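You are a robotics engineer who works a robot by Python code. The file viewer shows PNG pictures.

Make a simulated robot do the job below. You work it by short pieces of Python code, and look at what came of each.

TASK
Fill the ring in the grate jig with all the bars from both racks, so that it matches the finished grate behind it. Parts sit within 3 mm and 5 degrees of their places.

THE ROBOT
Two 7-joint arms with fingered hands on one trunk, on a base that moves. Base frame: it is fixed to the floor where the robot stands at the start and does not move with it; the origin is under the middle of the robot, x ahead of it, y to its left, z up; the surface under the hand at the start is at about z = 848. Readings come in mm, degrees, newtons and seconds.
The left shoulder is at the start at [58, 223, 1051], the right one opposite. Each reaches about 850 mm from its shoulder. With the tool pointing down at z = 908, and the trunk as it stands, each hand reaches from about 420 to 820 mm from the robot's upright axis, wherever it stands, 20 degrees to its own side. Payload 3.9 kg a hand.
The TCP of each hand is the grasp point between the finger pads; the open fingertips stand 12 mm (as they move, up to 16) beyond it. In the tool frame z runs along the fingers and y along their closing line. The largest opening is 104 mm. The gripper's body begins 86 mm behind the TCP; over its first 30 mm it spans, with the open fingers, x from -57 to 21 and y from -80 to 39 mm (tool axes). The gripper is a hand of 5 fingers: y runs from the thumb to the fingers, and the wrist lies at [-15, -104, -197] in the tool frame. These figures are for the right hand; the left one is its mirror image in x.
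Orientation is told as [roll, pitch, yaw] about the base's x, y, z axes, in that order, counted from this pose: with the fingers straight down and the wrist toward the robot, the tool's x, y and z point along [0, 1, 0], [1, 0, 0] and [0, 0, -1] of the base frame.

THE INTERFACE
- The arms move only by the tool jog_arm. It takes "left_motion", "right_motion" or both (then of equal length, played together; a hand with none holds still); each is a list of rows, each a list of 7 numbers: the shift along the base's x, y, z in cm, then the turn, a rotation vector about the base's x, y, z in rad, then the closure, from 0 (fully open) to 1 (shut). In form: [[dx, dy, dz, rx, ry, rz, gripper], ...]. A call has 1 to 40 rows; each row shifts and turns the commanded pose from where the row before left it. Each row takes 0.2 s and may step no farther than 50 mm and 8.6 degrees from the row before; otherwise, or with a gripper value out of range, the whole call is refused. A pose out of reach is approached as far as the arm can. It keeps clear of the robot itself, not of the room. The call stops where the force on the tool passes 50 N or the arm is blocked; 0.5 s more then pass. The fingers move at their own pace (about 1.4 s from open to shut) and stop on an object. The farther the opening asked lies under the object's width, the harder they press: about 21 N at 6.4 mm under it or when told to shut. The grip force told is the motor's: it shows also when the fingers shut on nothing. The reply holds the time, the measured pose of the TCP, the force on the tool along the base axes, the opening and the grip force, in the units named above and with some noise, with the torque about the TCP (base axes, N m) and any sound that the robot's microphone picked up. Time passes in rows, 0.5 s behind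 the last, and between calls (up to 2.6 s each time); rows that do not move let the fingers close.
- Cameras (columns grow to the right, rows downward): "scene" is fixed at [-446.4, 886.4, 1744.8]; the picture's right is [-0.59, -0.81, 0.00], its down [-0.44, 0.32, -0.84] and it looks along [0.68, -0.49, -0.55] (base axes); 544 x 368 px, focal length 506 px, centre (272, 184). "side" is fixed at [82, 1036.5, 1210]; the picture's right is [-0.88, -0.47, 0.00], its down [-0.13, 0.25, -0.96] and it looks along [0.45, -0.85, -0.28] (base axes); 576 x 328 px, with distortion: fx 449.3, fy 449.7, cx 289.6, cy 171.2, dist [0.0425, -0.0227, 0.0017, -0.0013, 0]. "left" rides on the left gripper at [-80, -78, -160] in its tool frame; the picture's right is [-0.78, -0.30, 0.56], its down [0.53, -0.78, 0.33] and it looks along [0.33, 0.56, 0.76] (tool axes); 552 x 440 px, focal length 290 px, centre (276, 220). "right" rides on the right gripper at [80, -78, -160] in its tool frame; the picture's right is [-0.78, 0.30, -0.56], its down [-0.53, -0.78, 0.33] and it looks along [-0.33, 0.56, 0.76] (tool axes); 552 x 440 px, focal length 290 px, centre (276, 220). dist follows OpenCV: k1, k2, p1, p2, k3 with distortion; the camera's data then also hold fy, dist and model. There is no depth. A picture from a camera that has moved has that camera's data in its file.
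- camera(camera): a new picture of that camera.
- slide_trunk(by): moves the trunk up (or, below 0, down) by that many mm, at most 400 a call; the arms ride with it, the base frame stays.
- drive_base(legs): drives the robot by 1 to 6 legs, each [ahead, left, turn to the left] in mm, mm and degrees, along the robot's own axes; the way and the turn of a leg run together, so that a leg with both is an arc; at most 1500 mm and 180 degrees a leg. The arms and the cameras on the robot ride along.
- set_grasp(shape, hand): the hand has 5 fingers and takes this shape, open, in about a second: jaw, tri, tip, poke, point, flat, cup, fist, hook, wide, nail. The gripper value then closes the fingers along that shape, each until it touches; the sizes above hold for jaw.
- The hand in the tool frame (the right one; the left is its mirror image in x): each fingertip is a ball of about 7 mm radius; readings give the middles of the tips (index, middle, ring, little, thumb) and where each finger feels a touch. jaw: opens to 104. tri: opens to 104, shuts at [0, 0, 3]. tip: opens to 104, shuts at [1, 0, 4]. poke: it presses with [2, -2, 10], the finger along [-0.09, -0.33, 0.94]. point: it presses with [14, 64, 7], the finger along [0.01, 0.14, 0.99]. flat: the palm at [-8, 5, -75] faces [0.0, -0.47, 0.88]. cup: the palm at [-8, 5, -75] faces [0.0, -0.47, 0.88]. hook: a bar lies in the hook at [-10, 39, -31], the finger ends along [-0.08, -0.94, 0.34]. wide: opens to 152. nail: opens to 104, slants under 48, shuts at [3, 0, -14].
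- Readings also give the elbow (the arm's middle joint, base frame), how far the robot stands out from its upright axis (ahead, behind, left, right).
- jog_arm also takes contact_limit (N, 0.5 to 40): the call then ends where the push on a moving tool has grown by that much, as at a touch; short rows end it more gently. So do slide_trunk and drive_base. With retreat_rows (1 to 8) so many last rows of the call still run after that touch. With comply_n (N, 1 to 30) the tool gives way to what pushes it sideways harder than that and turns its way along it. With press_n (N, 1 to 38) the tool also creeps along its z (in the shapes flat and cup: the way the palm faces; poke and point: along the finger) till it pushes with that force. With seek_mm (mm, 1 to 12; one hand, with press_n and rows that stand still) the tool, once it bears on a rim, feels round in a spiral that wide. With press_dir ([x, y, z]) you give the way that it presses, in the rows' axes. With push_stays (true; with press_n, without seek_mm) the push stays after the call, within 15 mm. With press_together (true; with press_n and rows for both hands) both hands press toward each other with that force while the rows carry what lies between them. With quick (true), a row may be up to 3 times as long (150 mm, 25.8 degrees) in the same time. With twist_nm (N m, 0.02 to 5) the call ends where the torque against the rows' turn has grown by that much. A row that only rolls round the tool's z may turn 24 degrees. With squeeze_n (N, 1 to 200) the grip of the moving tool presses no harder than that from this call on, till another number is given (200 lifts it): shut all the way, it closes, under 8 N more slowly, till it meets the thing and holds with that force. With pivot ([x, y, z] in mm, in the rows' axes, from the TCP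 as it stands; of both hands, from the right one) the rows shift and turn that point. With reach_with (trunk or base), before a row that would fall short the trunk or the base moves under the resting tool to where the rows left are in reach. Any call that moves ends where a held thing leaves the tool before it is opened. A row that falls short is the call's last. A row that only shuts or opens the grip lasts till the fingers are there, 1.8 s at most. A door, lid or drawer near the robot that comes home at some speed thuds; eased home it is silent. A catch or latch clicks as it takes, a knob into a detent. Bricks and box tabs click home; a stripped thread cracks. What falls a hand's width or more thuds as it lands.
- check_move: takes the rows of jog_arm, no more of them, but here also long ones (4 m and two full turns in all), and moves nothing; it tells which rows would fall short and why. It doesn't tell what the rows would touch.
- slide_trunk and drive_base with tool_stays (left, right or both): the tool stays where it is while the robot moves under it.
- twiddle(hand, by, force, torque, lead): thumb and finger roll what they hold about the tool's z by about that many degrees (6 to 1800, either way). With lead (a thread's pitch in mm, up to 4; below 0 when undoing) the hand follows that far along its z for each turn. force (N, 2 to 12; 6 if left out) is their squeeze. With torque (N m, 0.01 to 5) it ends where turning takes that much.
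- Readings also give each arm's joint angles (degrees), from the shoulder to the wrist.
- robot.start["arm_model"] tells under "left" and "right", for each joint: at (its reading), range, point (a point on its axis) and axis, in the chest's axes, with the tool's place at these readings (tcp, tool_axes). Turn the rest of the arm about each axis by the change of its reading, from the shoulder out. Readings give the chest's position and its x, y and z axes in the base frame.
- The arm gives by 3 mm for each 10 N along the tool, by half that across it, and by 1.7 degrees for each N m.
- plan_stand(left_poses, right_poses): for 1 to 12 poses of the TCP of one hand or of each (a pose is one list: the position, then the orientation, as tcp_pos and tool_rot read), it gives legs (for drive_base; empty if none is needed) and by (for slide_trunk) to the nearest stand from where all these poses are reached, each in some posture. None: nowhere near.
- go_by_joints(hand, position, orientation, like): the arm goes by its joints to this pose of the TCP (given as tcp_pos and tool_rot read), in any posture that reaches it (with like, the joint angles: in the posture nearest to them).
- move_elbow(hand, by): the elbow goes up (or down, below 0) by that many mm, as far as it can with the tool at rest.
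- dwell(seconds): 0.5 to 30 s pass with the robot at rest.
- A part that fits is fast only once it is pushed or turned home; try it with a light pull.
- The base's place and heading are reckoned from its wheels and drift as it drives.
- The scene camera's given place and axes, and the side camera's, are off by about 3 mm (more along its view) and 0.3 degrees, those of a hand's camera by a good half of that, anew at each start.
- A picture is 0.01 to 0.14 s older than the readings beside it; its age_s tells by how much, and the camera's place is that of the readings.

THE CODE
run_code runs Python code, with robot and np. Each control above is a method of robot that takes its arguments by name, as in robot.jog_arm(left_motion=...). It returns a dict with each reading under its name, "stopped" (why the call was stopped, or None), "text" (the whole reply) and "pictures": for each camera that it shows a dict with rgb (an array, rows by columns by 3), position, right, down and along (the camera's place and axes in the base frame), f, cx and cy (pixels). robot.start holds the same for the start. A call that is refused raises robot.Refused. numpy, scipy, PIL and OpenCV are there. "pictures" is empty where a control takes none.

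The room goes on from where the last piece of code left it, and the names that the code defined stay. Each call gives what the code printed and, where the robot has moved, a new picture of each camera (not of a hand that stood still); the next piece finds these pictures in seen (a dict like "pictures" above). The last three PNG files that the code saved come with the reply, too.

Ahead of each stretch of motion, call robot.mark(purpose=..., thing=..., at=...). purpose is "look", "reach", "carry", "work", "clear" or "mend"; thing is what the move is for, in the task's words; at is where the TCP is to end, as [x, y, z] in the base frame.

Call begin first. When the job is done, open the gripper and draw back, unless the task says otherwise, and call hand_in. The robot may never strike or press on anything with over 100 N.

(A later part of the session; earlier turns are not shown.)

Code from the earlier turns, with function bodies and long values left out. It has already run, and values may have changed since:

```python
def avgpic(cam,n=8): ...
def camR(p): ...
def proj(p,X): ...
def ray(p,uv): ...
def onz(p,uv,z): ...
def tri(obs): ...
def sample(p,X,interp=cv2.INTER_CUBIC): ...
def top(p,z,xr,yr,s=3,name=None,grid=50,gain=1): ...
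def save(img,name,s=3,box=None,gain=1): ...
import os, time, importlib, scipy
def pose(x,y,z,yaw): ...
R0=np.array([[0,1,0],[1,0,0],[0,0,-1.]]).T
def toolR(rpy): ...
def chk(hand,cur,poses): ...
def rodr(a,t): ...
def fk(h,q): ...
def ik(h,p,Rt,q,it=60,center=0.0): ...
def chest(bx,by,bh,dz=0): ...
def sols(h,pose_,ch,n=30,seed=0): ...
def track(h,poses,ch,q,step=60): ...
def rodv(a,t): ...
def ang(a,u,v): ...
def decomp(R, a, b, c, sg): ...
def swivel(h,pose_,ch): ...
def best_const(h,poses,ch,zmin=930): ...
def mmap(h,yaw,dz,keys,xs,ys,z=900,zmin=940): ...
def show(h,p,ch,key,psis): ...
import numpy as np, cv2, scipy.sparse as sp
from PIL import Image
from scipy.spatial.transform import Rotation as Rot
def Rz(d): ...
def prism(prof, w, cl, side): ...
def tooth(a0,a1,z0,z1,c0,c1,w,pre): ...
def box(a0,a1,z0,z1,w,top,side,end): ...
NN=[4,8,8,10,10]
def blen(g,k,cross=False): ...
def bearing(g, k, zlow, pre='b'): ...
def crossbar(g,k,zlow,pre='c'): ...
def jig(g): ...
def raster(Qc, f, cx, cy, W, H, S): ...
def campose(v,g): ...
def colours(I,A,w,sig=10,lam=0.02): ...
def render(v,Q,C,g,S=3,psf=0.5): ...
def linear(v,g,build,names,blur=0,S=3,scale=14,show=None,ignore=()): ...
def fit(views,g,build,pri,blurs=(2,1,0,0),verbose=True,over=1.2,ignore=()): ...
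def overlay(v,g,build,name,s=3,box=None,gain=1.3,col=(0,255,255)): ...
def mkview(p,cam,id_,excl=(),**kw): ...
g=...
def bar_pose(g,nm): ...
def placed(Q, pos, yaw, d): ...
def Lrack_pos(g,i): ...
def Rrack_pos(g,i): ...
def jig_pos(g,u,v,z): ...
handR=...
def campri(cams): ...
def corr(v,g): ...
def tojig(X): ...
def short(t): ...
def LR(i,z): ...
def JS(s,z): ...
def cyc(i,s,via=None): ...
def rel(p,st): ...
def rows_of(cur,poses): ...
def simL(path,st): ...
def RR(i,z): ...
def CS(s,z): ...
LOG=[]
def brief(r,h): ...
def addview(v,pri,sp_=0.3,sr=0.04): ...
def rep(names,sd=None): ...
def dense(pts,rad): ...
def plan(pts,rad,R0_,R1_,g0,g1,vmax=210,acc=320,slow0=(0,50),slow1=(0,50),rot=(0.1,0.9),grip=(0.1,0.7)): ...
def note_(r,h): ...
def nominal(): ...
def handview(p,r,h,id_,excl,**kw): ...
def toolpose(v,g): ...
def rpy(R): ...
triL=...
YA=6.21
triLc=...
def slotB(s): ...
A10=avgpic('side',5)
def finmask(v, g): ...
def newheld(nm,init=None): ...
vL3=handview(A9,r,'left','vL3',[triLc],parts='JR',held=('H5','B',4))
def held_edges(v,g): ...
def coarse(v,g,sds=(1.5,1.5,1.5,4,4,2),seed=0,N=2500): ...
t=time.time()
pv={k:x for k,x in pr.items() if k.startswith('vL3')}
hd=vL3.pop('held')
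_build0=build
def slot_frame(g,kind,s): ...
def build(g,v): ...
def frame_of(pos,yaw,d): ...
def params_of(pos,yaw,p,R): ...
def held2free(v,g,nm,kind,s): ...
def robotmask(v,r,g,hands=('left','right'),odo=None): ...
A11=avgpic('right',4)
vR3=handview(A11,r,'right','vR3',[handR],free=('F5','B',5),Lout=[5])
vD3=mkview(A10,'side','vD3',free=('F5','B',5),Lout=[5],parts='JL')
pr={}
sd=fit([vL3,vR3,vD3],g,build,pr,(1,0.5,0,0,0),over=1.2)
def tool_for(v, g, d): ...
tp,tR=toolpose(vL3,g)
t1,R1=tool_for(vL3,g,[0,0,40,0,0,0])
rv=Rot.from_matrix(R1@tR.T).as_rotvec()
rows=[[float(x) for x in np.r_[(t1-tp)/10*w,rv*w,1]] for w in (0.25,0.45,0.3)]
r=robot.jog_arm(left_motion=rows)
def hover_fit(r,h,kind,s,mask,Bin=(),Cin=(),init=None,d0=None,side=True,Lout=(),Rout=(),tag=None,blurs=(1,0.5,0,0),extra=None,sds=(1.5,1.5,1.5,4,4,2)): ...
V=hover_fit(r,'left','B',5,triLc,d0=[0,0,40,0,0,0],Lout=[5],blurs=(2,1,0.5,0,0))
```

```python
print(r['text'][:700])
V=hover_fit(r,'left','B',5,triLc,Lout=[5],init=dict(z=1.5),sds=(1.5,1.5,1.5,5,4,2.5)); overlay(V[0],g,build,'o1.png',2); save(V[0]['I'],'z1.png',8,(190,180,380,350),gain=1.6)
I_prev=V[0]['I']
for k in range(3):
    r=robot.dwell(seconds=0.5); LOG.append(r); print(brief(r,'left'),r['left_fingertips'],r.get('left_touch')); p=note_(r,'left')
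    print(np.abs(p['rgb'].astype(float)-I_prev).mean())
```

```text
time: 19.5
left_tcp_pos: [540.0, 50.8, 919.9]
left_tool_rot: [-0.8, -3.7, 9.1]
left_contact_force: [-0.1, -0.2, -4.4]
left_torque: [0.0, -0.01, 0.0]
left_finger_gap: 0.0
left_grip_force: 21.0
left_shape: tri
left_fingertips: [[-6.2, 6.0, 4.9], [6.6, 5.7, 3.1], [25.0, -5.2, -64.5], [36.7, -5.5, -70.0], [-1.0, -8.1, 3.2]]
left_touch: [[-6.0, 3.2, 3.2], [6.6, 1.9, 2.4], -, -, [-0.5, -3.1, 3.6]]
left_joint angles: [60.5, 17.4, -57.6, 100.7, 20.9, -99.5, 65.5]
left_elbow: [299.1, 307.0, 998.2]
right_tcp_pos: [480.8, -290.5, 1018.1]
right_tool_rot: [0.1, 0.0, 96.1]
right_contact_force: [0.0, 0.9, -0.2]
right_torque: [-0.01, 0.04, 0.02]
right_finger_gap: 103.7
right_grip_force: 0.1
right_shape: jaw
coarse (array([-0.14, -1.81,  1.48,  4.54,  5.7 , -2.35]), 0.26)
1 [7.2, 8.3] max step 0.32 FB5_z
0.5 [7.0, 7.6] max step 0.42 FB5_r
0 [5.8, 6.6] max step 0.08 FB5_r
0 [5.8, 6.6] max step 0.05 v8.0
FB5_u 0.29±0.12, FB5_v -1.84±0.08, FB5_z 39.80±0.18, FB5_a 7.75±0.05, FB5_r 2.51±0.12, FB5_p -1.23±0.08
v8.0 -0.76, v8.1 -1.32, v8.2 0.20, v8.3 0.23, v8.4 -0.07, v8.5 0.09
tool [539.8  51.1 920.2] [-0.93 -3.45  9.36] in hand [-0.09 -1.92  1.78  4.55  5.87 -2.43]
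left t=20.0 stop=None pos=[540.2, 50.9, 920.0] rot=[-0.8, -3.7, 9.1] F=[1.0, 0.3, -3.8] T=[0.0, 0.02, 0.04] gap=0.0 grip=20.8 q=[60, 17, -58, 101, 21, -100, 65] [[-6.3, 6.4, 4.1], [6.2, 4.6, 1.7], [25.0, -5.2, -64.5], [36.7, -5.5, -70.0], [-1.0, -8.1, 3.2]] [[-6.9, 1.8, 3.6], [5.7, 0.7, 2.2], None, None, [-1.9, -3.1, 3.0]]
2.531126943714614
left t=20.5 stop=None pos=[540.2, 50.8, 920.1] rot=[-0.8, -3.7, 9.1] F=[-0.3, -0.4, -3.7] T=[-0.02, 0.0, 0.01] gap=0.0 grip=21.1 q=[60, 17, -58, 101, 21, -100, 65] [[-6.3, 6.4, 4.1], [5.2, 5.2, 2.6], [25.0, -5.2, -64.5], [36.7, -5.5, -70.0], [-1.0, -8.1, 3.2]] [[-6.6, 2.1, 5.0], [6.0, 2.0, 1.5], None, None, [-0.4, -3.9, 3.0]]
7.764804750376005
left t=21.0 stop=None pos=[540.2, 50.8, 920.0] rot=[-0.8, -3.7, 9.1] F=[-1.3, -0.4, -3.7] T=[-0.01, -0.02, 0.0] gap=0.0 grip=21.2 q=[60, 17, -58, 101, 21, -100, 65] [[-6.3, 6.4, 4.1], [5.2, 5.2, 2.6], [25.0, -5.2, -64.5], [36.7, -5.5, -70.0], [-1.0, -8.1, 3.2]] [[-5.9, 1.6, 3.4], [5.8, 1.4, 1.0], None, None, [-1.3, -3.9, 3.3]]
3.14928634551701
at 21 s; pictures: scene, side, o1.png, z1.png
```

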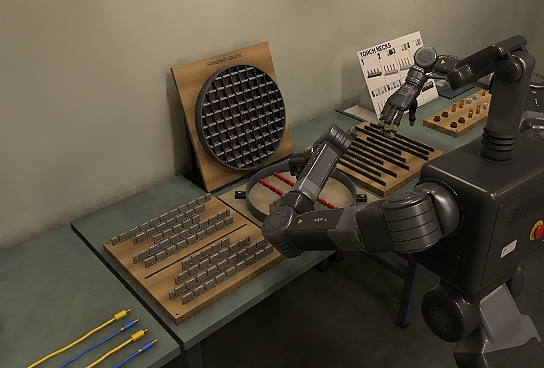

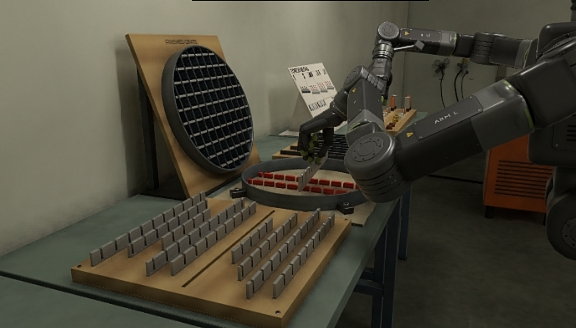

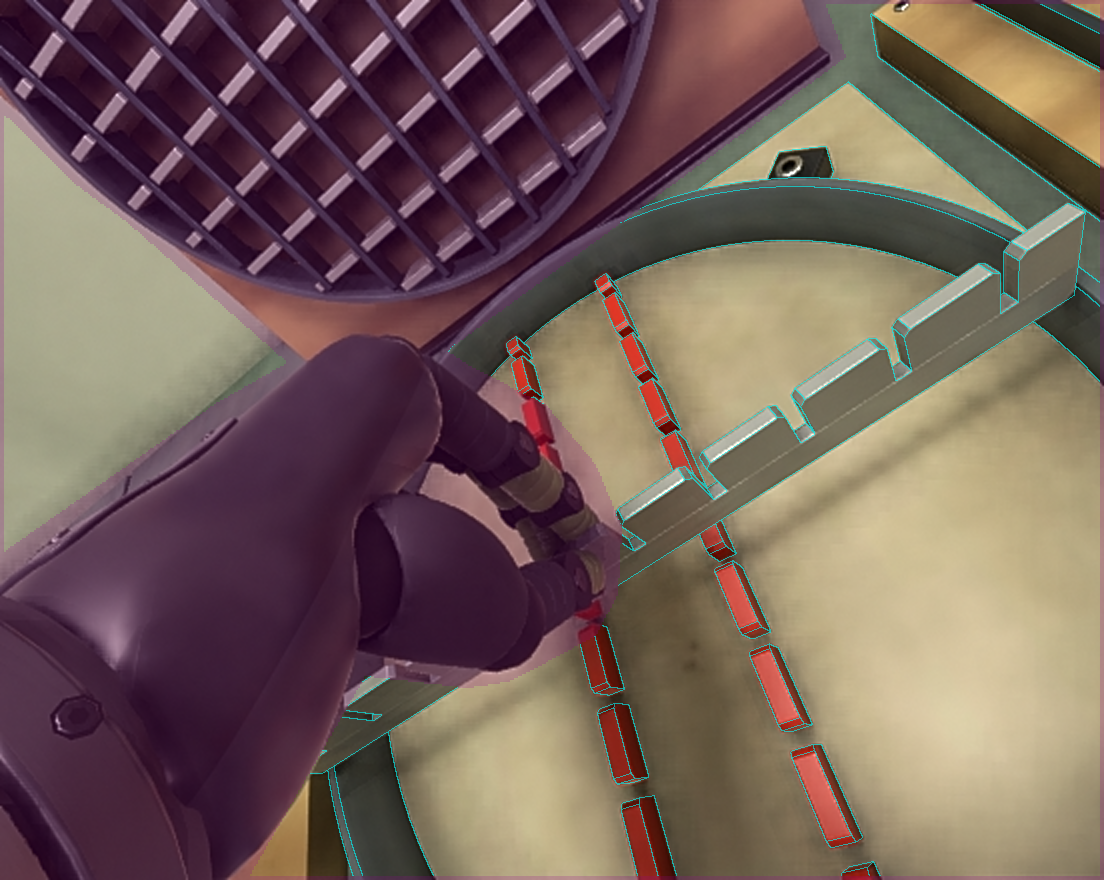

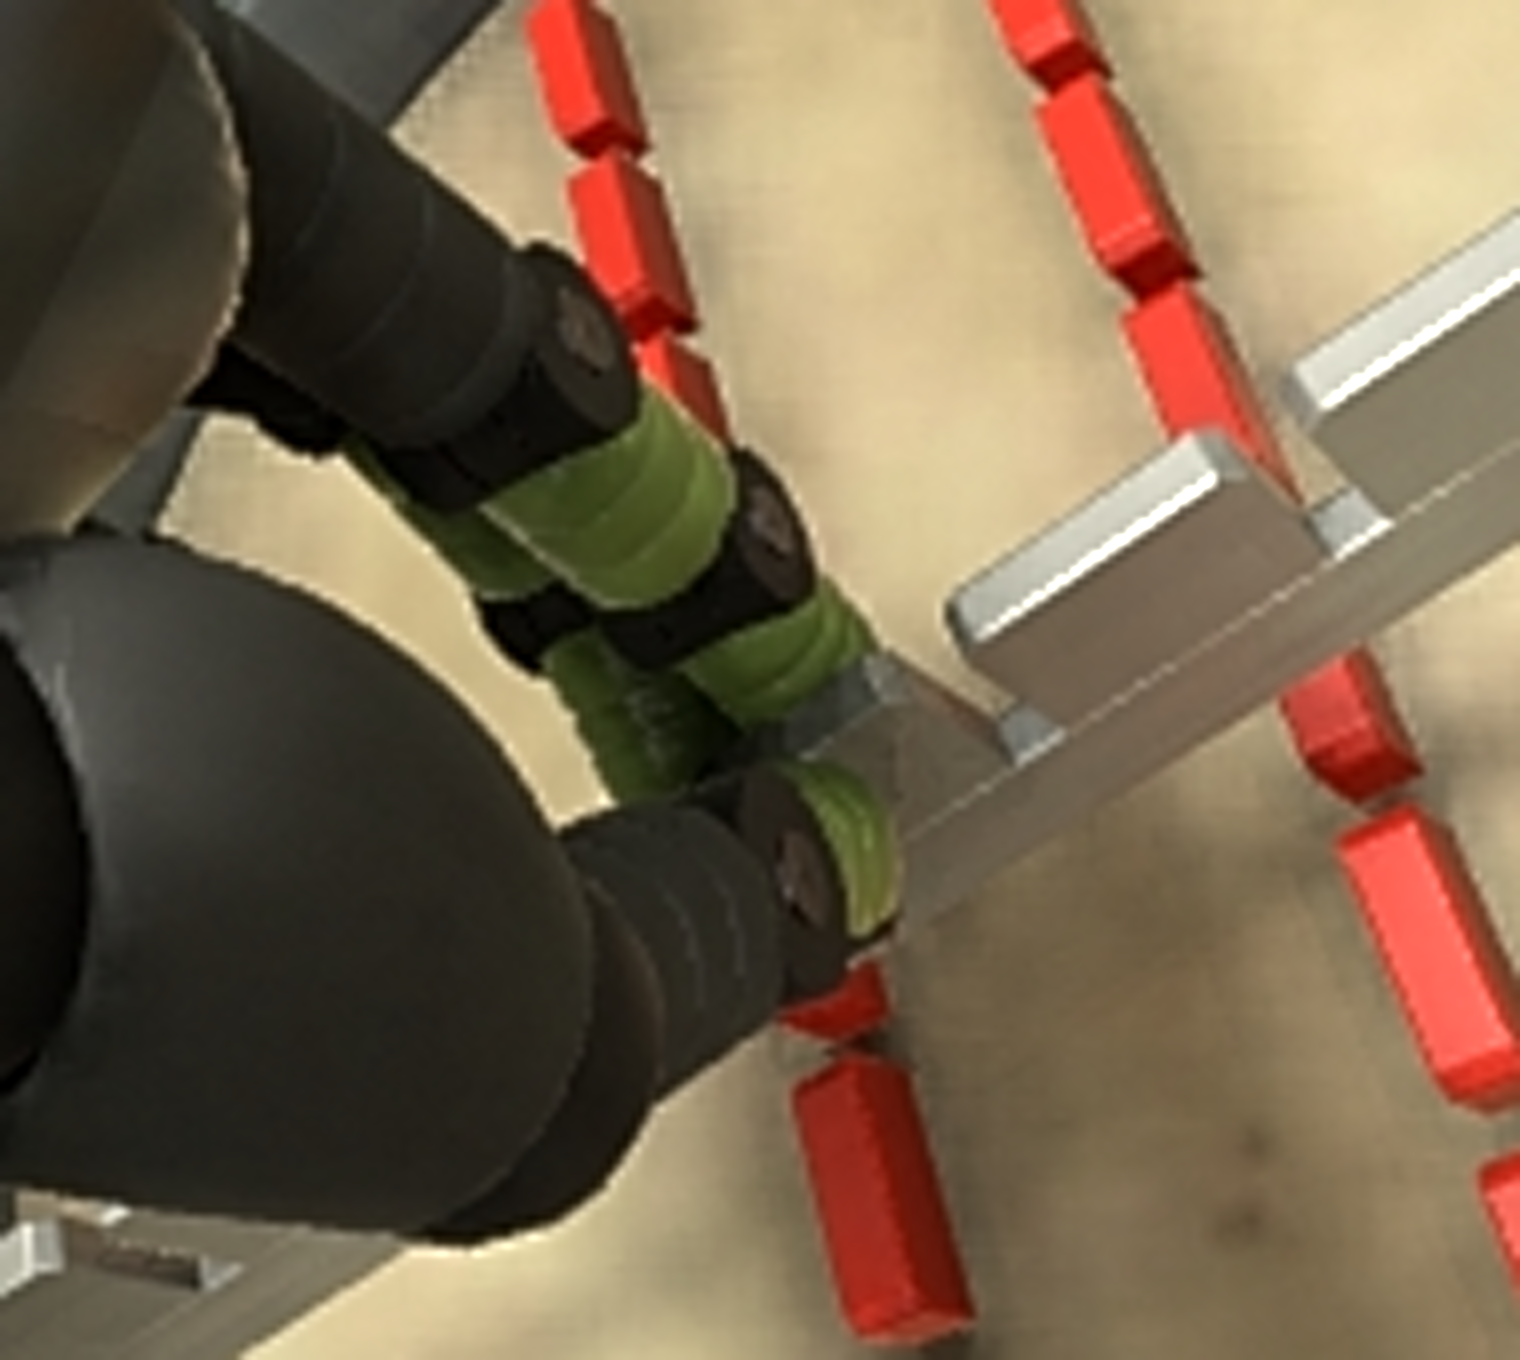

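```python
def quick(p,r,h,kind,k,mask,init,sds=(1,1.5,1,5,3,2),**kw):
    v=handview(p,r,h,'q',[mask],held=('H',kind,k),**kw)
    for i in range(6): g['q.%d'%i]=0.
    newheld('H',init); return coarse(v,g,sds,N=1200)
ims=[]
for k in range(5):
    if k: r=robot.dwell(seconds=0.5); LOG.append(r)
    p=robot.camera(camera='left')['pictures']['left']; ims.append(p['rgb'])
    print(r['time'],p['age_s'],quick(p,r,'left','B',4,triLc,dict(z=1.8,v=-1.5,r=5,p=-2,a=1)),r['left_fingertips'][:2],r['left_fingertips'][4],p['rgb'].mean())
Image.fromarray(np.vstack([cv2.resize(i[90:320,230:552],None,fx=1.2,fy=1.2) for i in ims])).save('z1.png')
```

```text
21.0 0.049 (array([-0.83, -1.44,  1.89,  3.73,  3.21, -1.92]), 0.275) [[-6.3, 6.4, 4.1], [5.2, 5.2, 2.6]] [-1.0, -8.1, 3.2] 70.61890920070267
21.6 0.027 (array([-1.11, -0.03,  1.77, -2.41,  4.09, -0.9 ]), 0.272) [[-8.7, 5.2, 4.9], [10.3, 5.7, 3.4]] [1.0, -7.8, 3.3] 71.09149923144489
22.1 0.039 (array([-0.31,  0.86,  1.61, -6.68,  7.15, -0.94]), 0.243) [[-10.6, 4.6, 3.8], [10.0, 7.0, 4.1]] [3.0, -7.9, 1.9] 74.18131038647343
22.6 0.05 (array([-0.04, -0.26,  1.52, -5.95,  9.  , -2.7 ]), 0.232) [[-10.6, 4.6, 3.8], [6.5, 7.7, 4.3]] [0.7, -7.7, 1.7] 83.8056461352657
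23.1 0.029 (array([-0.17,  1.22,  1.76, -5.58,  6.85, -2.28]), 0.243) [[-8.7, 6.0, 3.7], [8.1, 6.8, 4.8]] [2.2, -6.3, 1.8] 71.25930363416776
at 23 s; pictures: scene, side, z1.png
```

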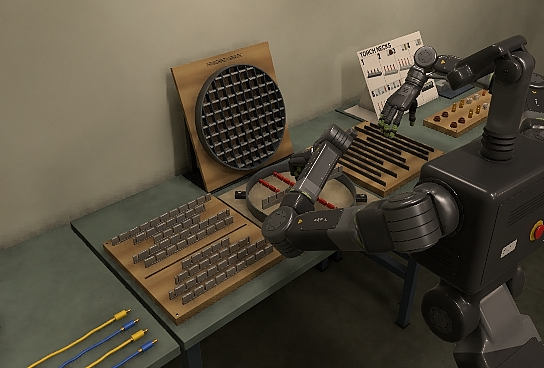

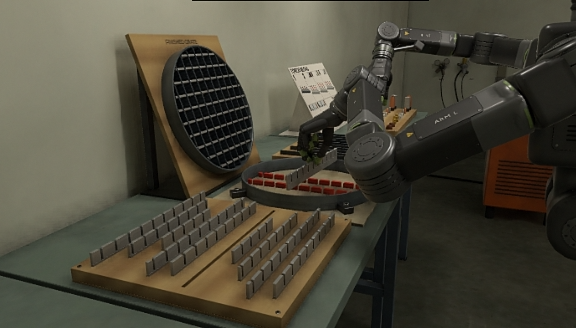

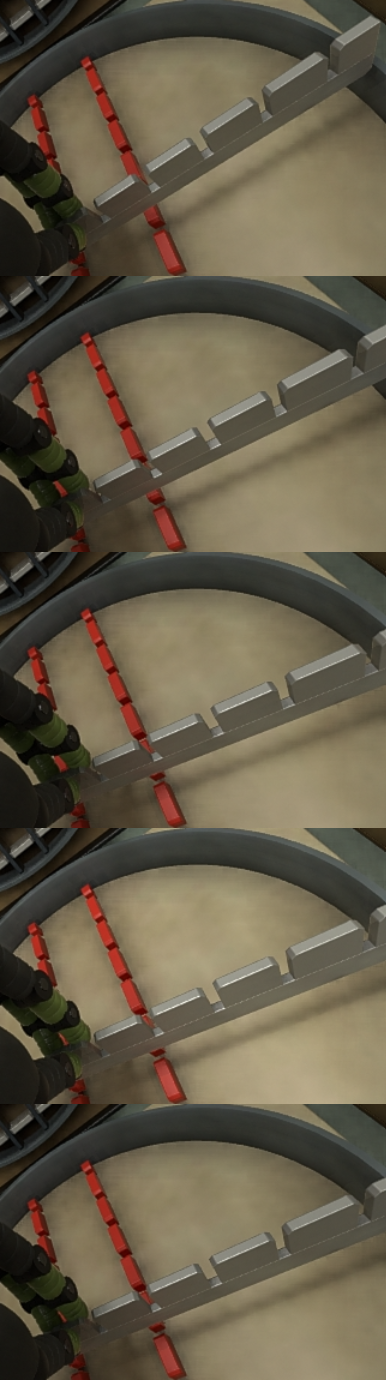

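```python
def watch(r,n,h='left',kind='B',k=4,mask=None,init=None):
    for i in range(n+1):
        if i: r=robot.dwell(seconds=0.5); LOG.append(r)
        p=robot.camera(camera=h)['pictures'][h]
        print(r['time'],quick(p,r,h,kind,k,triLc if mask is None else mask,init or dict(z=1.8,v=0,r=5,p=-2,a=-2)),r[h+'_fingertips'][:2],r[h+'_fingertips'][4],r[h+'_finger_gap'],r[h+'_grip_force'],r[h+'_contact_force'][2])
    return r
r=robot.jog_arm(left_motion=[[0,0,0,0,0,0,1]],squeeze_n=11); LOG.append(r); print(r['stopped'])
r=watch(r,3)
```

```text
None
23.8 (array([ 0.26, -1.12,  1.05, -0.08,  6.76, -2.06]), 0.251) [[-9.7, 6.9, 5.6], [9.0, 6.8, 4.1]] [-0.8, -7.9, 3.7] 0.0 12.8 -3.9
24.3 (array([-0.65, -0.98,  0.6 , -0.86,  4.74, -2.42]), 0.262) [[-10.4, 5.8, 5.2], [9.8, 6.7, 4.8]] [-0.5, -8.3, 2.7] 0.0 11.5 -4.5
24.8 (array([-0.45, -0.79,  0.65, -1.43,  4.28, -2.46]), 0.266) [[-10.2, 6.7, 4.8], [9.8, 6.7, 4.8]] [0.8, -8.7, 3.6] 0.0 11.2 -3.9
25.3 (array([-0.46, -0.85,  0.89, -1.66,  4.43, -2.22]), 0.266) [[-10.2, 6.7, 4.8], [9.8, 6.7, 4.8]] [0.8, -8.7, 3.6] 0.0 10.8 -4.2
at 25 s; pictures: scene, side
```

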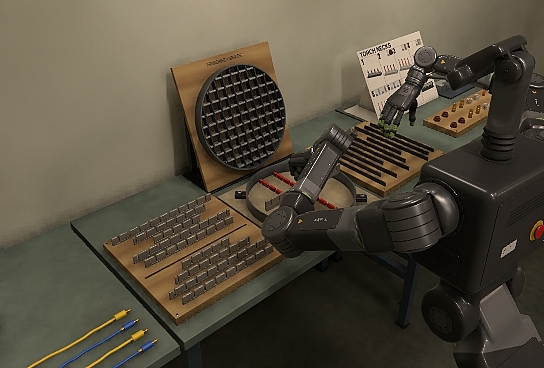

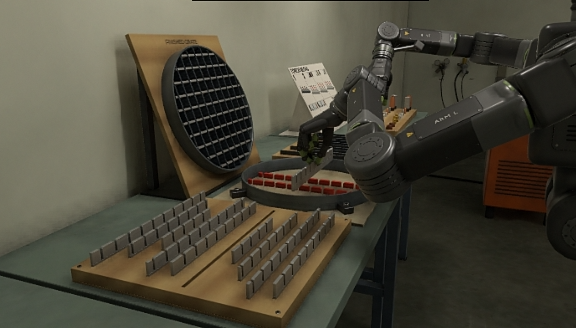

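```python
V=hover_fit(r,'left','B',5,triLc,Lout=[5],init=dict(z=0.8,v=-0.8,r=4.4,p=-2.2,a=-1.6),sds=(1,1,1,1,2,1),blurs=(0.5,0,0)); overlay(V[0],g,build,'o1.png',2)
```

```text
coarse (array([-0.31, -0.79,  0.5 , -1.65,  4.51, -2.23]), 0.27)
0.5 [6.8, 7.6] max step 0.19 FB5_p
0 [5.8, 6.6] max step 0.16 FB5_r
0 [5.8, 6.6] max step 0.07 FB5_r
FB5_u 0.26±0.14, FB5_v -0.73±0.08, FB5_z 38.64±0.22, FB5_a 1.52±0.06, FB5_r 1.07±0.12, FB5_p -1.25±0.11
v19.0 -0.67, v19.1 -1.24, v19.2 0.20, v19.3 0.19, v19.4 -0.04, v19.5 0.09
tool [540.1  51.1 920.3] [-0.9  -3.5   9.32] in hand [-0.43 -0.76  0.52 -1.64  4.59 -2.06]
at 25 s; pictures: o1.png
```

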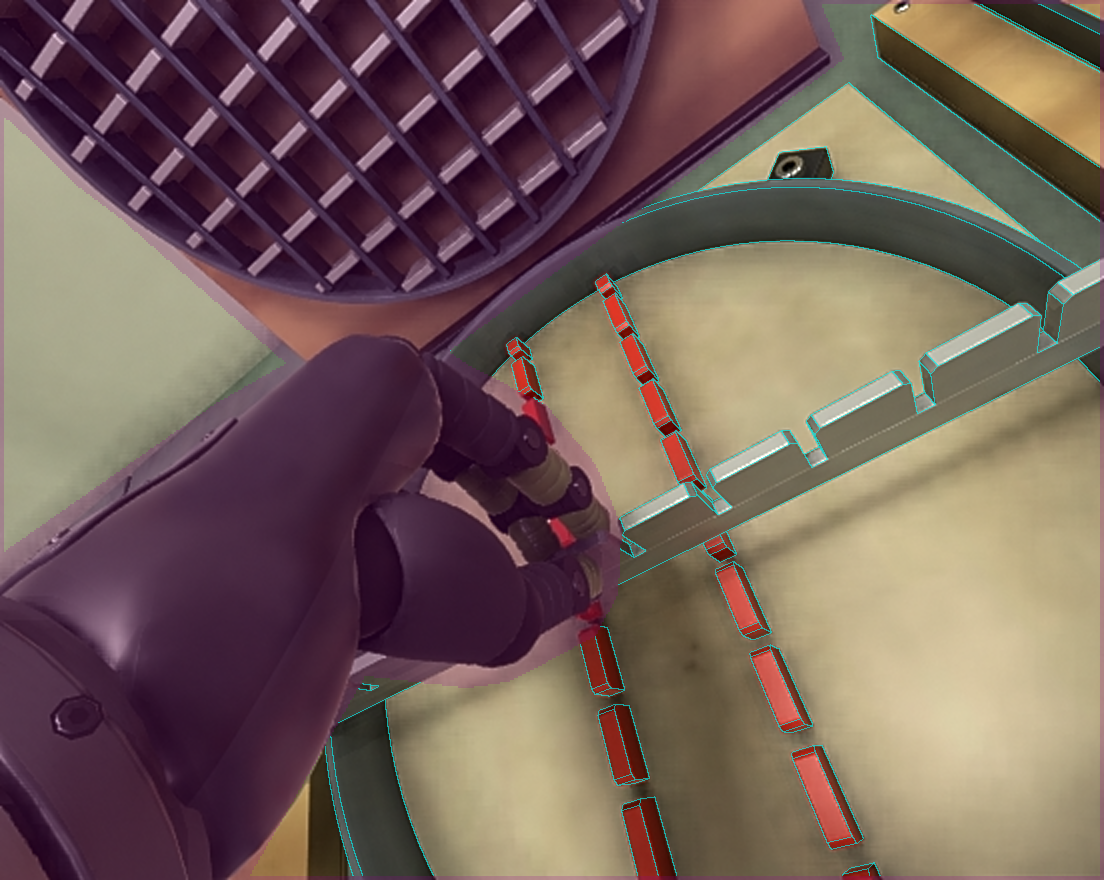

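```python
def seg_rows(p0,Ra,p1,Rb,ws,grip=1):
    rv=Rot.from_matrix(Rb@Ra.T).as_rotvec(); return [[float(x) for x in np.r_[(p1-p0)/10*w,rv*w,grip]] for w in ws]
v=V[0]; tp,tR=toolpose(v,g); t1,R1=tool_for(v,g,[0,0,38,0,0,0]); t2,_=tool_for(v,g,[0,0,-1,0,0,0])
rows=seg_rows(tp,tR,t1,R1,(0.6,0.4))+seg_rows(t1,R1,t2,R1,[1/8]*8)
r=robot.jog_arm(left_motion=rows,contact_limit=5); LOG.append(r); print(t2,brief(r,'left'),r['left_fingertips']); print(r['text'][:200]); note_(r,'left')
V=hover_fit(r,'left','B',5,triLc,Lout=[5],init=dict(zip('uvzarp',v['inhand'])),sds=(1,1,1,2,2,1.5),blurs=(0.5,0,0)); overlay(V[0],g,build,'o1.png',2)
```

```text
[539.75357296  51.79444308 880.6664596 ] left t=27.7 stop=None pos=[539.9, 52.9, 883.3] rot=[-2.1, -4.9, 7.9] F=[-0.4, -0.6, -0.3] T=[0.0, 0.0, 0.03] gap=0.0 grip=10.7 q=[56, 19, -59, 101, 17, -93, 66] [[-9.6, 5.7, 4.7], [9.8, 6.7, 4.8], [25.0, -5.2, -64.5], [36.7, -5.5, -70.0], [-0.2, -8.6, 2.7]]
time: 27.7
left_tcp_pos: [539.9, 52.9, 883.3]
left_tool_rot: [-2.1, -4.9, 7.9]
left_contact_force: [-0.4, -0.6, -0.3]
left_torque: [0.0, 0.0, 0.03]
left_finger_gap: 0.0
left_grip_force: 10.7
left_shap
coarse (array([-0.69, -0.66,  0.93, -2.13,  6.38, -1.99]), 0.259)
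0.5 [6.8, 7.6] max step 0.54 FB5_r
0 [6.0, 6.6] max step 0.21 FB5_r
0 [5.9, 6.6] max step 0.16 FB5_r
FB5_u 0.51±0.16, FB5_v 0.61±0.07, FB5_z 1.16±0.26, FB5_a -0.19±0.08, FB5_r 1.62±0.18, FB5_p 0.01±0.13
v20.0 0.51, v20.1 -0.97, v20.2 -0.20, v20.3 0.10, v20.4 0.03, v20.5 0.10
tool [540.7  52.5 882.6] [-2.11 -4.83  8.09] in hand [-0.87 -0.71  0.82 -2.04  6.52 -1.93]
at 28 s; pictures: scene, left, side, o1.png
```

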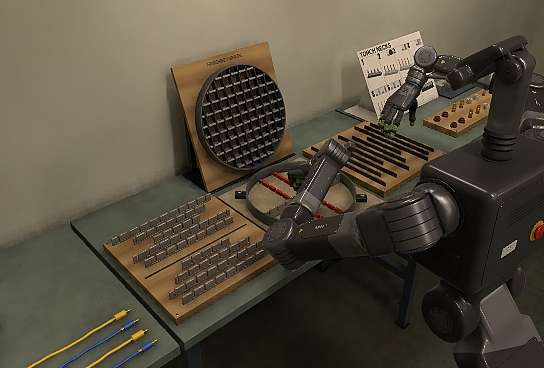

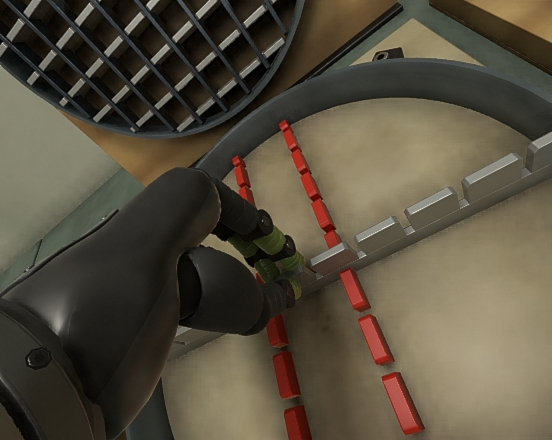

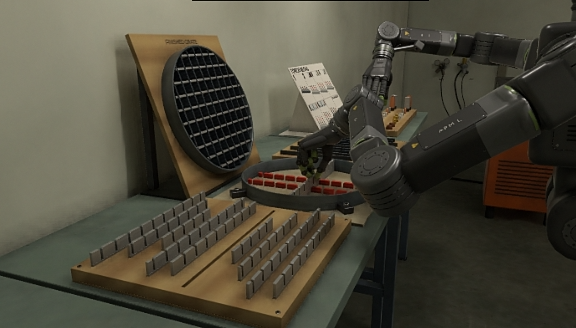

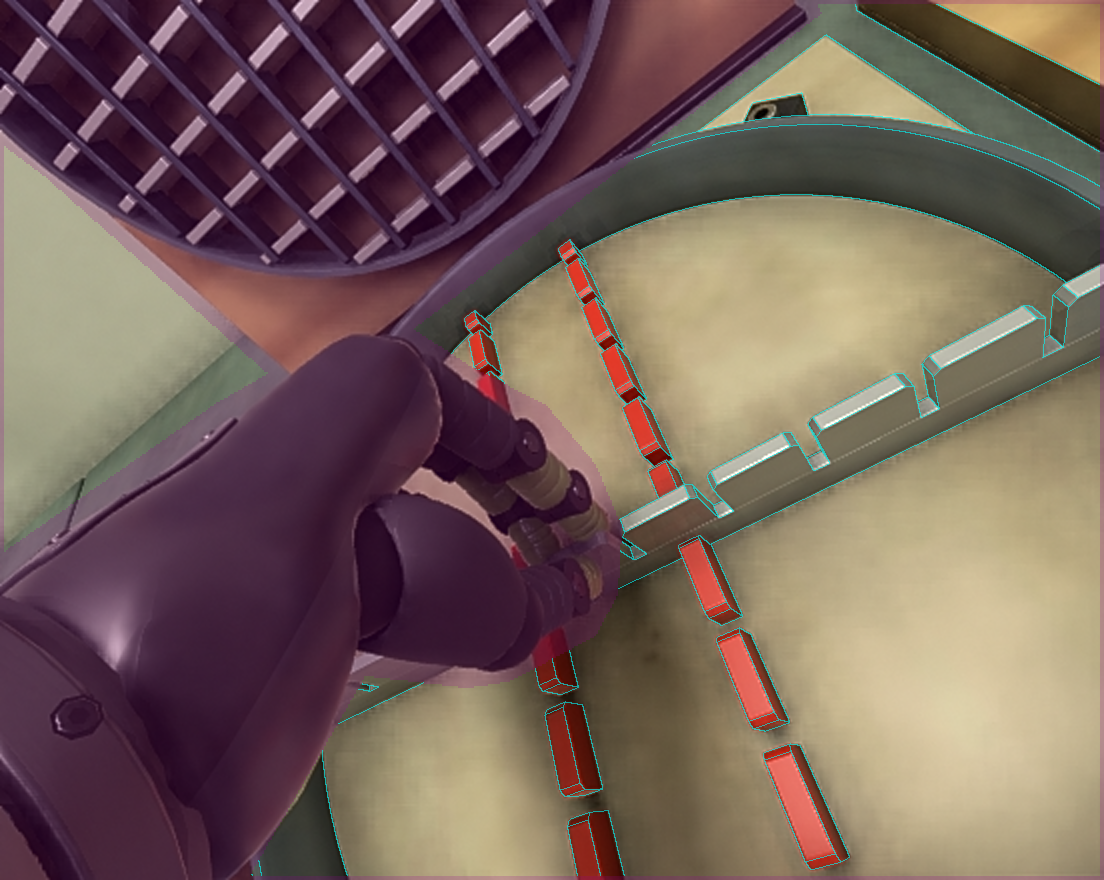

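```python
g.update(bh=35.0); Bin=[5]; Lout=[5]
for a,x in zip('uvzarp',(0.2,0.6,0,0,0,0)): g['B5_'+a]=x
for a in 'uvzarp': g['L5_'+a]=0.
RG=Rz(YA)@Rot.from_euler('y',-4,degrees=True).as_matrix()@R0
OPEN=0.87
def run(h,rows,**kw):
    r=getattr(robot,'jog_arm')(**{h+'_motion':rows},**kw); LOG.append(r); note_(r,h)
    print(brief(r,h),'tips',[r[h+'_fingertips'][i] for i in (0,1,4)],*[l for l in r['text'].split('\n') if 'sound' in l or 'short' in l or 'heard' in l]); return r
def ok(h,rows):
    t=robot.check_move(**{h+'_motion':rows})['text']
    if 'every row' not in t: print(t); return False
    return True
def graspL(i): return Lrack_pos(g,i)+Rz(g['la'])@[-0.3,0,-2.3]
def reachL(v,i,up=15,name='notched bar in the left rack'):
    tp,tR=toolpose(v,g); tg=graspL(i)+[0,0,up]
    rows=plan([tp,np.r_[tp[:2],932],np.r_[tg[:2],932],tg],[(32,70),(70,22)],tR,RG,OPEN,OPEN,vmax=230,slow0=(10,70),slow1=(8,60),rot=(0.15,0.8))
    if not ok('left',rows): return None
    robot.mark(purpose='clear',thing='notched bar in the ring',at=(tp+[0,0,25]).tolist())
    run('left',[[0,0,0,0,0,0,OPEN]])
    robot.mark(purpose='reach',thing=name,at=graspL(i).tolist())
    r=run('left',rows); w=locate(r,'left',triL,'L'); print('error',np.round(toolpose(w,g)[0]-tg,2),np.round(rpy(toolpose(w,g)[1])-rpy(RG),2)); return w
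Cin=[]; Rout=[]
def locate(r,h,mask,parts,blurs=(1,0,0),extra=None):
    v=handview(avgpic(h,2),r,h,'v%d'%len(LOG),[mask],parts=parts,Bin=list(Bin),Cin=list(Cin),Lout=list(Lout),Rout=list(Rout),**(extra or {})); finmask(v,g); pr={}; addview(v,pr,1.2,0.25)
    fit([v],g,build,pr,blurs,over=1.15); return v
w=reachL(V[0],6)
```

```text
left t=29.6 stop=None pos=[540.2, 52.4, 883.2] rot=[-2.0, -4.9, 8.0] F=[0.1, 0.6, 1.6] T=[0.02, 0.0, 0.01] gap=15.6 grip=0.1 q=[56, 19, -59, 100, 18, -93, 66] tips [[-7.8, 14.5, 4.2], [9.1, 14.5, 3.6], [0.1, -15.1, 1.5]]
left t=34.2 stop=None pos=[476.4, 430.1, 897.4] rot=[-0.2, -3.8, 6.4] F=[0.3, -0.1, 0.3] T=[-0.01, 0.03, -0.02] gap=15.5 grip=0.0 q=[32, 79, -34, 109, 55, -54, 40] tips [[-8.3, 12.9, 3.8], [9.1, 14.5, 3.6], [0.1, -15.1, 1.5]]
1 [9.1] max step 0.70 v22.2
0 [6.7] max step 0.30 v22.2
0 [6.4] max step 0.08 v22.2
error [-1.57 -0.54 -3.27] [-0.36  0.22  0.11]
at 34 s; pictures: scene, left, side
```

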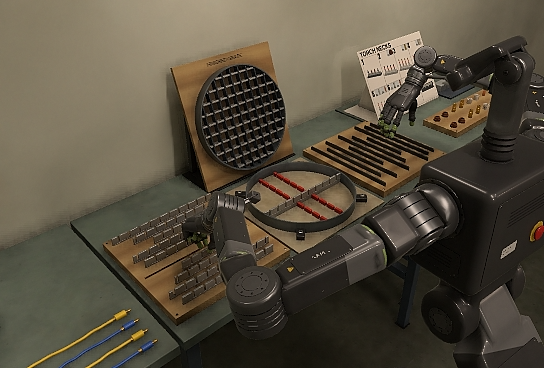

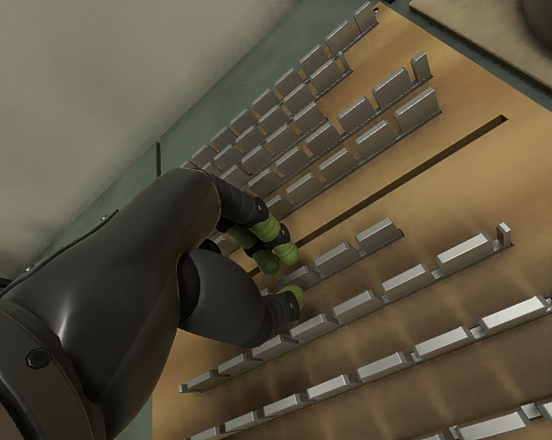

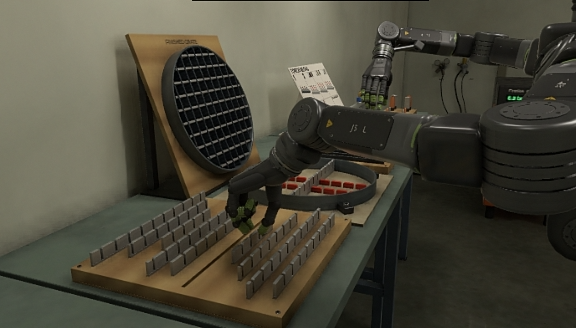

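```python
def pickL(w,i,s,name,sq=10,ob=OPEN,du=0):
    tp,tR=toolpose(w,g); tg=graspL(i)
    robot.mark(purpose='reach',thing=name,at=tg.tolist())
    rows=seg_rows(tp,tR,tg,RG,(0.35,0.45,0.2),ob)
    r=run('left',rows+[[0,0,0,0,0,0,ob],[0,0,0,0,0,0,1]],squeeze_n=sq)
    if r['stopped']: return r
    hv=jig_pos(g,(4.5-s)*32+du,0,g['bh']+46-1.5); top_=tg[2]+62
    rows=plan([tg,np.r_[tg[:2],top_],np.r_[hv[:2],top_],hv],[(40,60),(60,18)],RG,RG,1,1,vmax=200,acc=280,slow0=(14,45))
    if not ok('left',rows): return r
    robot.mark(purpose='carry',thing=name,at=jig_pos(g,(4.5-s)*32,0,g['bh']-1.5).tolist())
    r=run('left',rows); Lout.append(i); print('hover aim',np.round(hv,1)); return r
r=pickL(w,6,9,'short notched bar')
V=hover_fit(r,'left','B',9,triLc,Bin=Bin,Lout=Lout,init=dict(z=1.8,v=0,r=4,p=0,a=-1),sds=(1.2,1.2,1.2,3,3,2),blurs=(0.7,0,0)); overlay(V[0],g,build,'o1.png',2)
```

```text
left t=36.6 stop=None pos=[477.6, 431.9, 885.2] rot=[0.2, -4.2, 6.3] F=[0.2, 0.8, 0.4] T=[0.02, -0.02, -0.03] gap=0.0 grip=10.1 q=[31, 78, -35, 108, 53, -53, 40] tips [[-7.7, 6.0, 4.1], [7.8, 5.7, 4.1], [0.0, -8.8, 3.3]]
left t=41.7 stop=None pos=[413.5, 35.7, 928.9] rot=[0.3, -4.2, 5.9] F=[-0.4, -0.7, -1.3] T=[-0.01, -0.01, 0.01] gap=0.0 grip=10.1 q=[72, 23, -78, 125, 33, -110, 91] tips [[-8.7, 5.3, 3.9], [8.2, 5.3, 4.1], [-1.0, -9.0, 3.1]]
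hover aim [412.1  37.1 927.4]
coarse (array([-1.36, -0.81,  0.9 ,  2.46,  3.06,  0.38]), 0.288)
0.7 [7.7, 8.1] max step 0.55 FB9_z
0 [6.3, 6.8] max step 0.64 FB9_z
0 [6.2, 6.8] max step 0.22 FB9_z
FB9_u -1.14±0.48, FB9_v -2.05±0.17, FB9_z 48.15±0.86, FB9_a 2.15±0.26, FB9_r -1.12±0.24, FB9_p 0.10±0.37
v24.0 0.30, v24.1 -0.90, v24.2 -0.09, v24.3 0.21, v24.4 0.01, v24.5 -0.05
tool [413.3  36.1 928.8] [ 0.39 -3.96  5.99] in hand [-2.06 -0.94  2.41  2.4   2.86  0.32]
at 42 s; pictures: scene, left, side, o1.png
```

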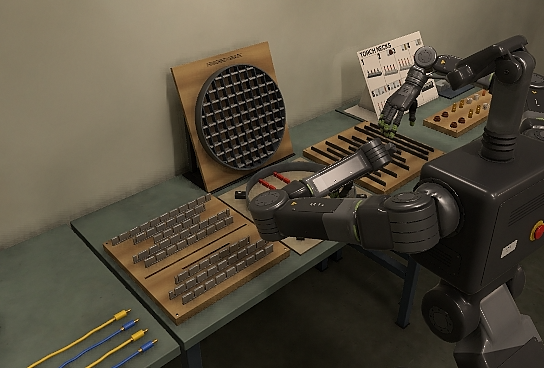

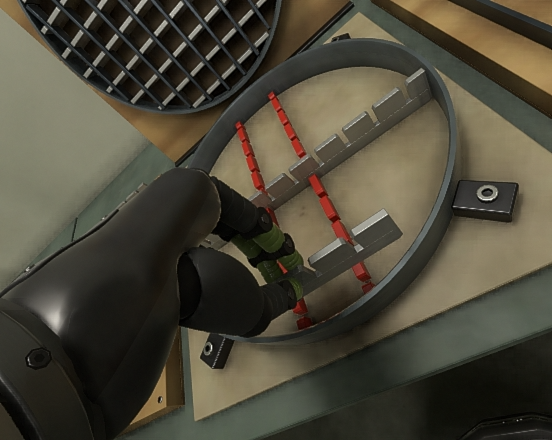

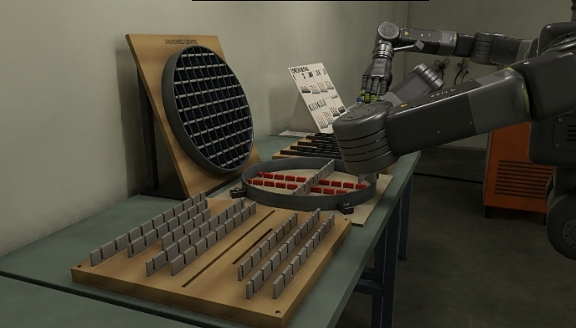

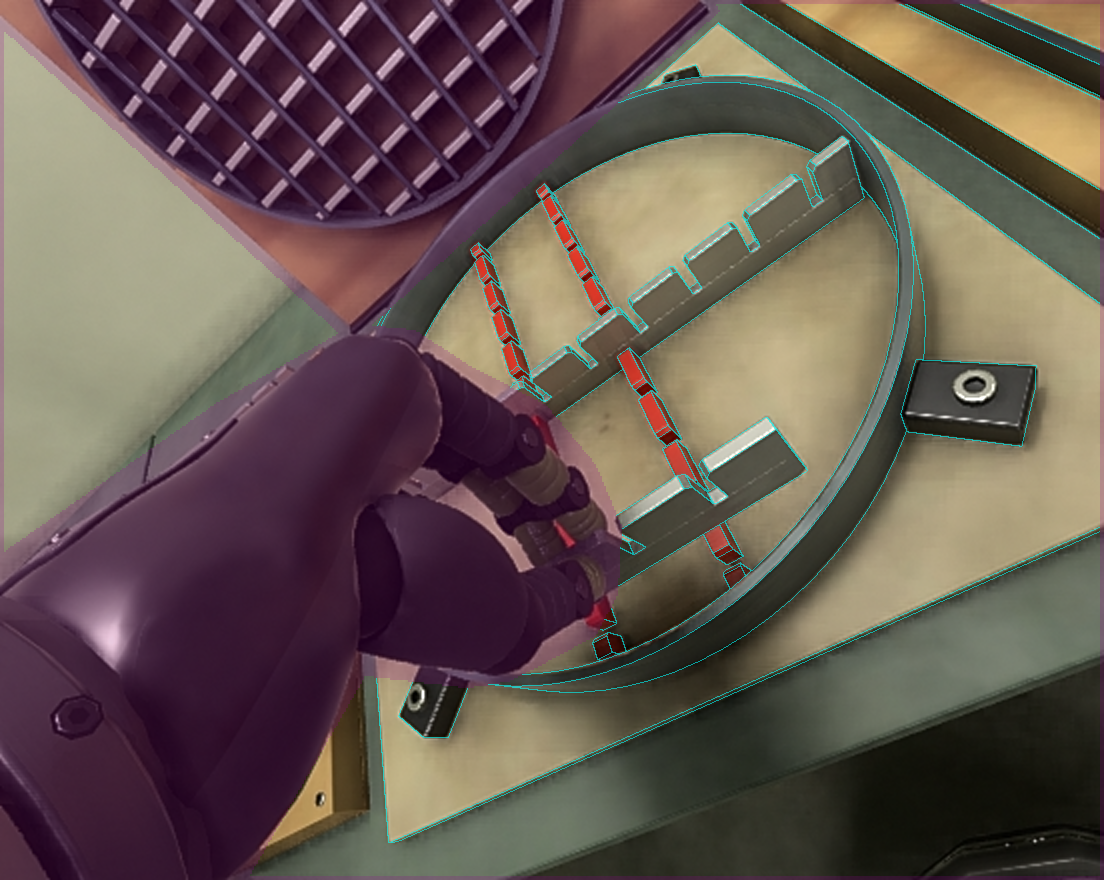

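```python
print(r['left_elbow'],np.round(tojig(r['left_elbow'])))
def seat(v,h,inward=0,zend=-0.5,limit=4,z1=39,z2=30,z3=18,bias=(0,0),**kw):
    tp,tR=toolpose(v,g); u0,v0=bias
    t1,R1=tool_for(v,g,[u0+inward,v0,z1,0,0,0]); t2,_=tool_for(v,g,[u0+inward,v0,z2,0,0,0]); t3,_=tool_for(v,g,[u0,v0,z3,0,0,0]); t4,_=tool_for(v,g,[u0,v0,zend,0,0,0])
    def n_(a,b): return max(1,int(np.ceil(np.linalg.norm(a-b)/5)))
    rows=seg_rows(tp,tR,t1,R1,(0.4,0.4,0.2))
    for a,b in ((t1,t2),(t2,t3),(t3,t4)): rows+=seg_rows(a,R1,b,R1,[1/n_(a,b)]*n_(a,b))
    if not ok(h,rows): return None
    r=run(h,rows,contact_limit=limit,**kw); print('aim',np.round(t4,1),np.round(rpy(R1),1),'elbow',r[h+'_elbow']); return r
def after(r,v,h,mask,**kw):
    nm,kind,s=v['free']
    return hover_fit(r,h,kind,s,mask,Bin=Bin,Cin=Cin,Lout=Lout,Rout=Rout,init=dict(zip('uvzarp',v['inhand'])),sds=(1,1,1,2,2,1.5),blurs=(0.5,0,0),**kw)
r=seat(V[0],'left',inward=2,zend=0.5,limit=3.5)
V=after(r,V[0],'left',triLc); overlay(V[0],g,build,'o1.png',2)
```

```text
[314.1, 334.5, 1053.4] [-209.  306.  206.]
left t=44.9 stop=stopped in row 12 (left hand): the force on the tool changed by as much as was asked; the commanded pose now lies on the row's line, as far along as the tool got pos=[414.7, 39.7, 883.5] rot=[0.6, -3.2, 3.9] F=[0.2, -0.3, 0.3] T=[0.0, -0.01, -0.04] gap=0.0 grip=9.9 q=[67, 25, -81, 123, 28, -103, 89] tips [[-8.7, 5.3, 3.9], [8.2, 5.3, 4.1], [-1.0, -9.0, 3.1]]
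aim [414.3  38.2 881.1] [ 0.4 -2.8  3.8] elbow [298.6, 346.1, 1029.3]
coarse (array([-1.91, -1.07,  2.  ,  2.43,  4.11,  0.35]), 0.28)
0.5 [7.6, 7.7] max step 0.56 FB9_a
0 [6.5, 6.7] max step 0.42 FB9_z
0 [6.4, 6.7] max step 0.08 v25.0
FB9_u -0.01±0.62, FB9_v 0.59±0.19, FB9_z 1.98±1.10, FB9_a -0.09±0.42, FB9_r 1.46±0.38, FB9_p 0.14±0.67
v25.0 0.93, v25.1 -0.45, v25.2 0.32, v25.3 0.11, v25.4 -0.01, v25.5 0.07
tool [414.2  38.8 882.3] [ 0.49 -3.11  4.08] in hand [-2.01 -0.99  2.7   2.07  4.58  0.52]
at 45 s; pictures: scene, left, side, o1.png
```

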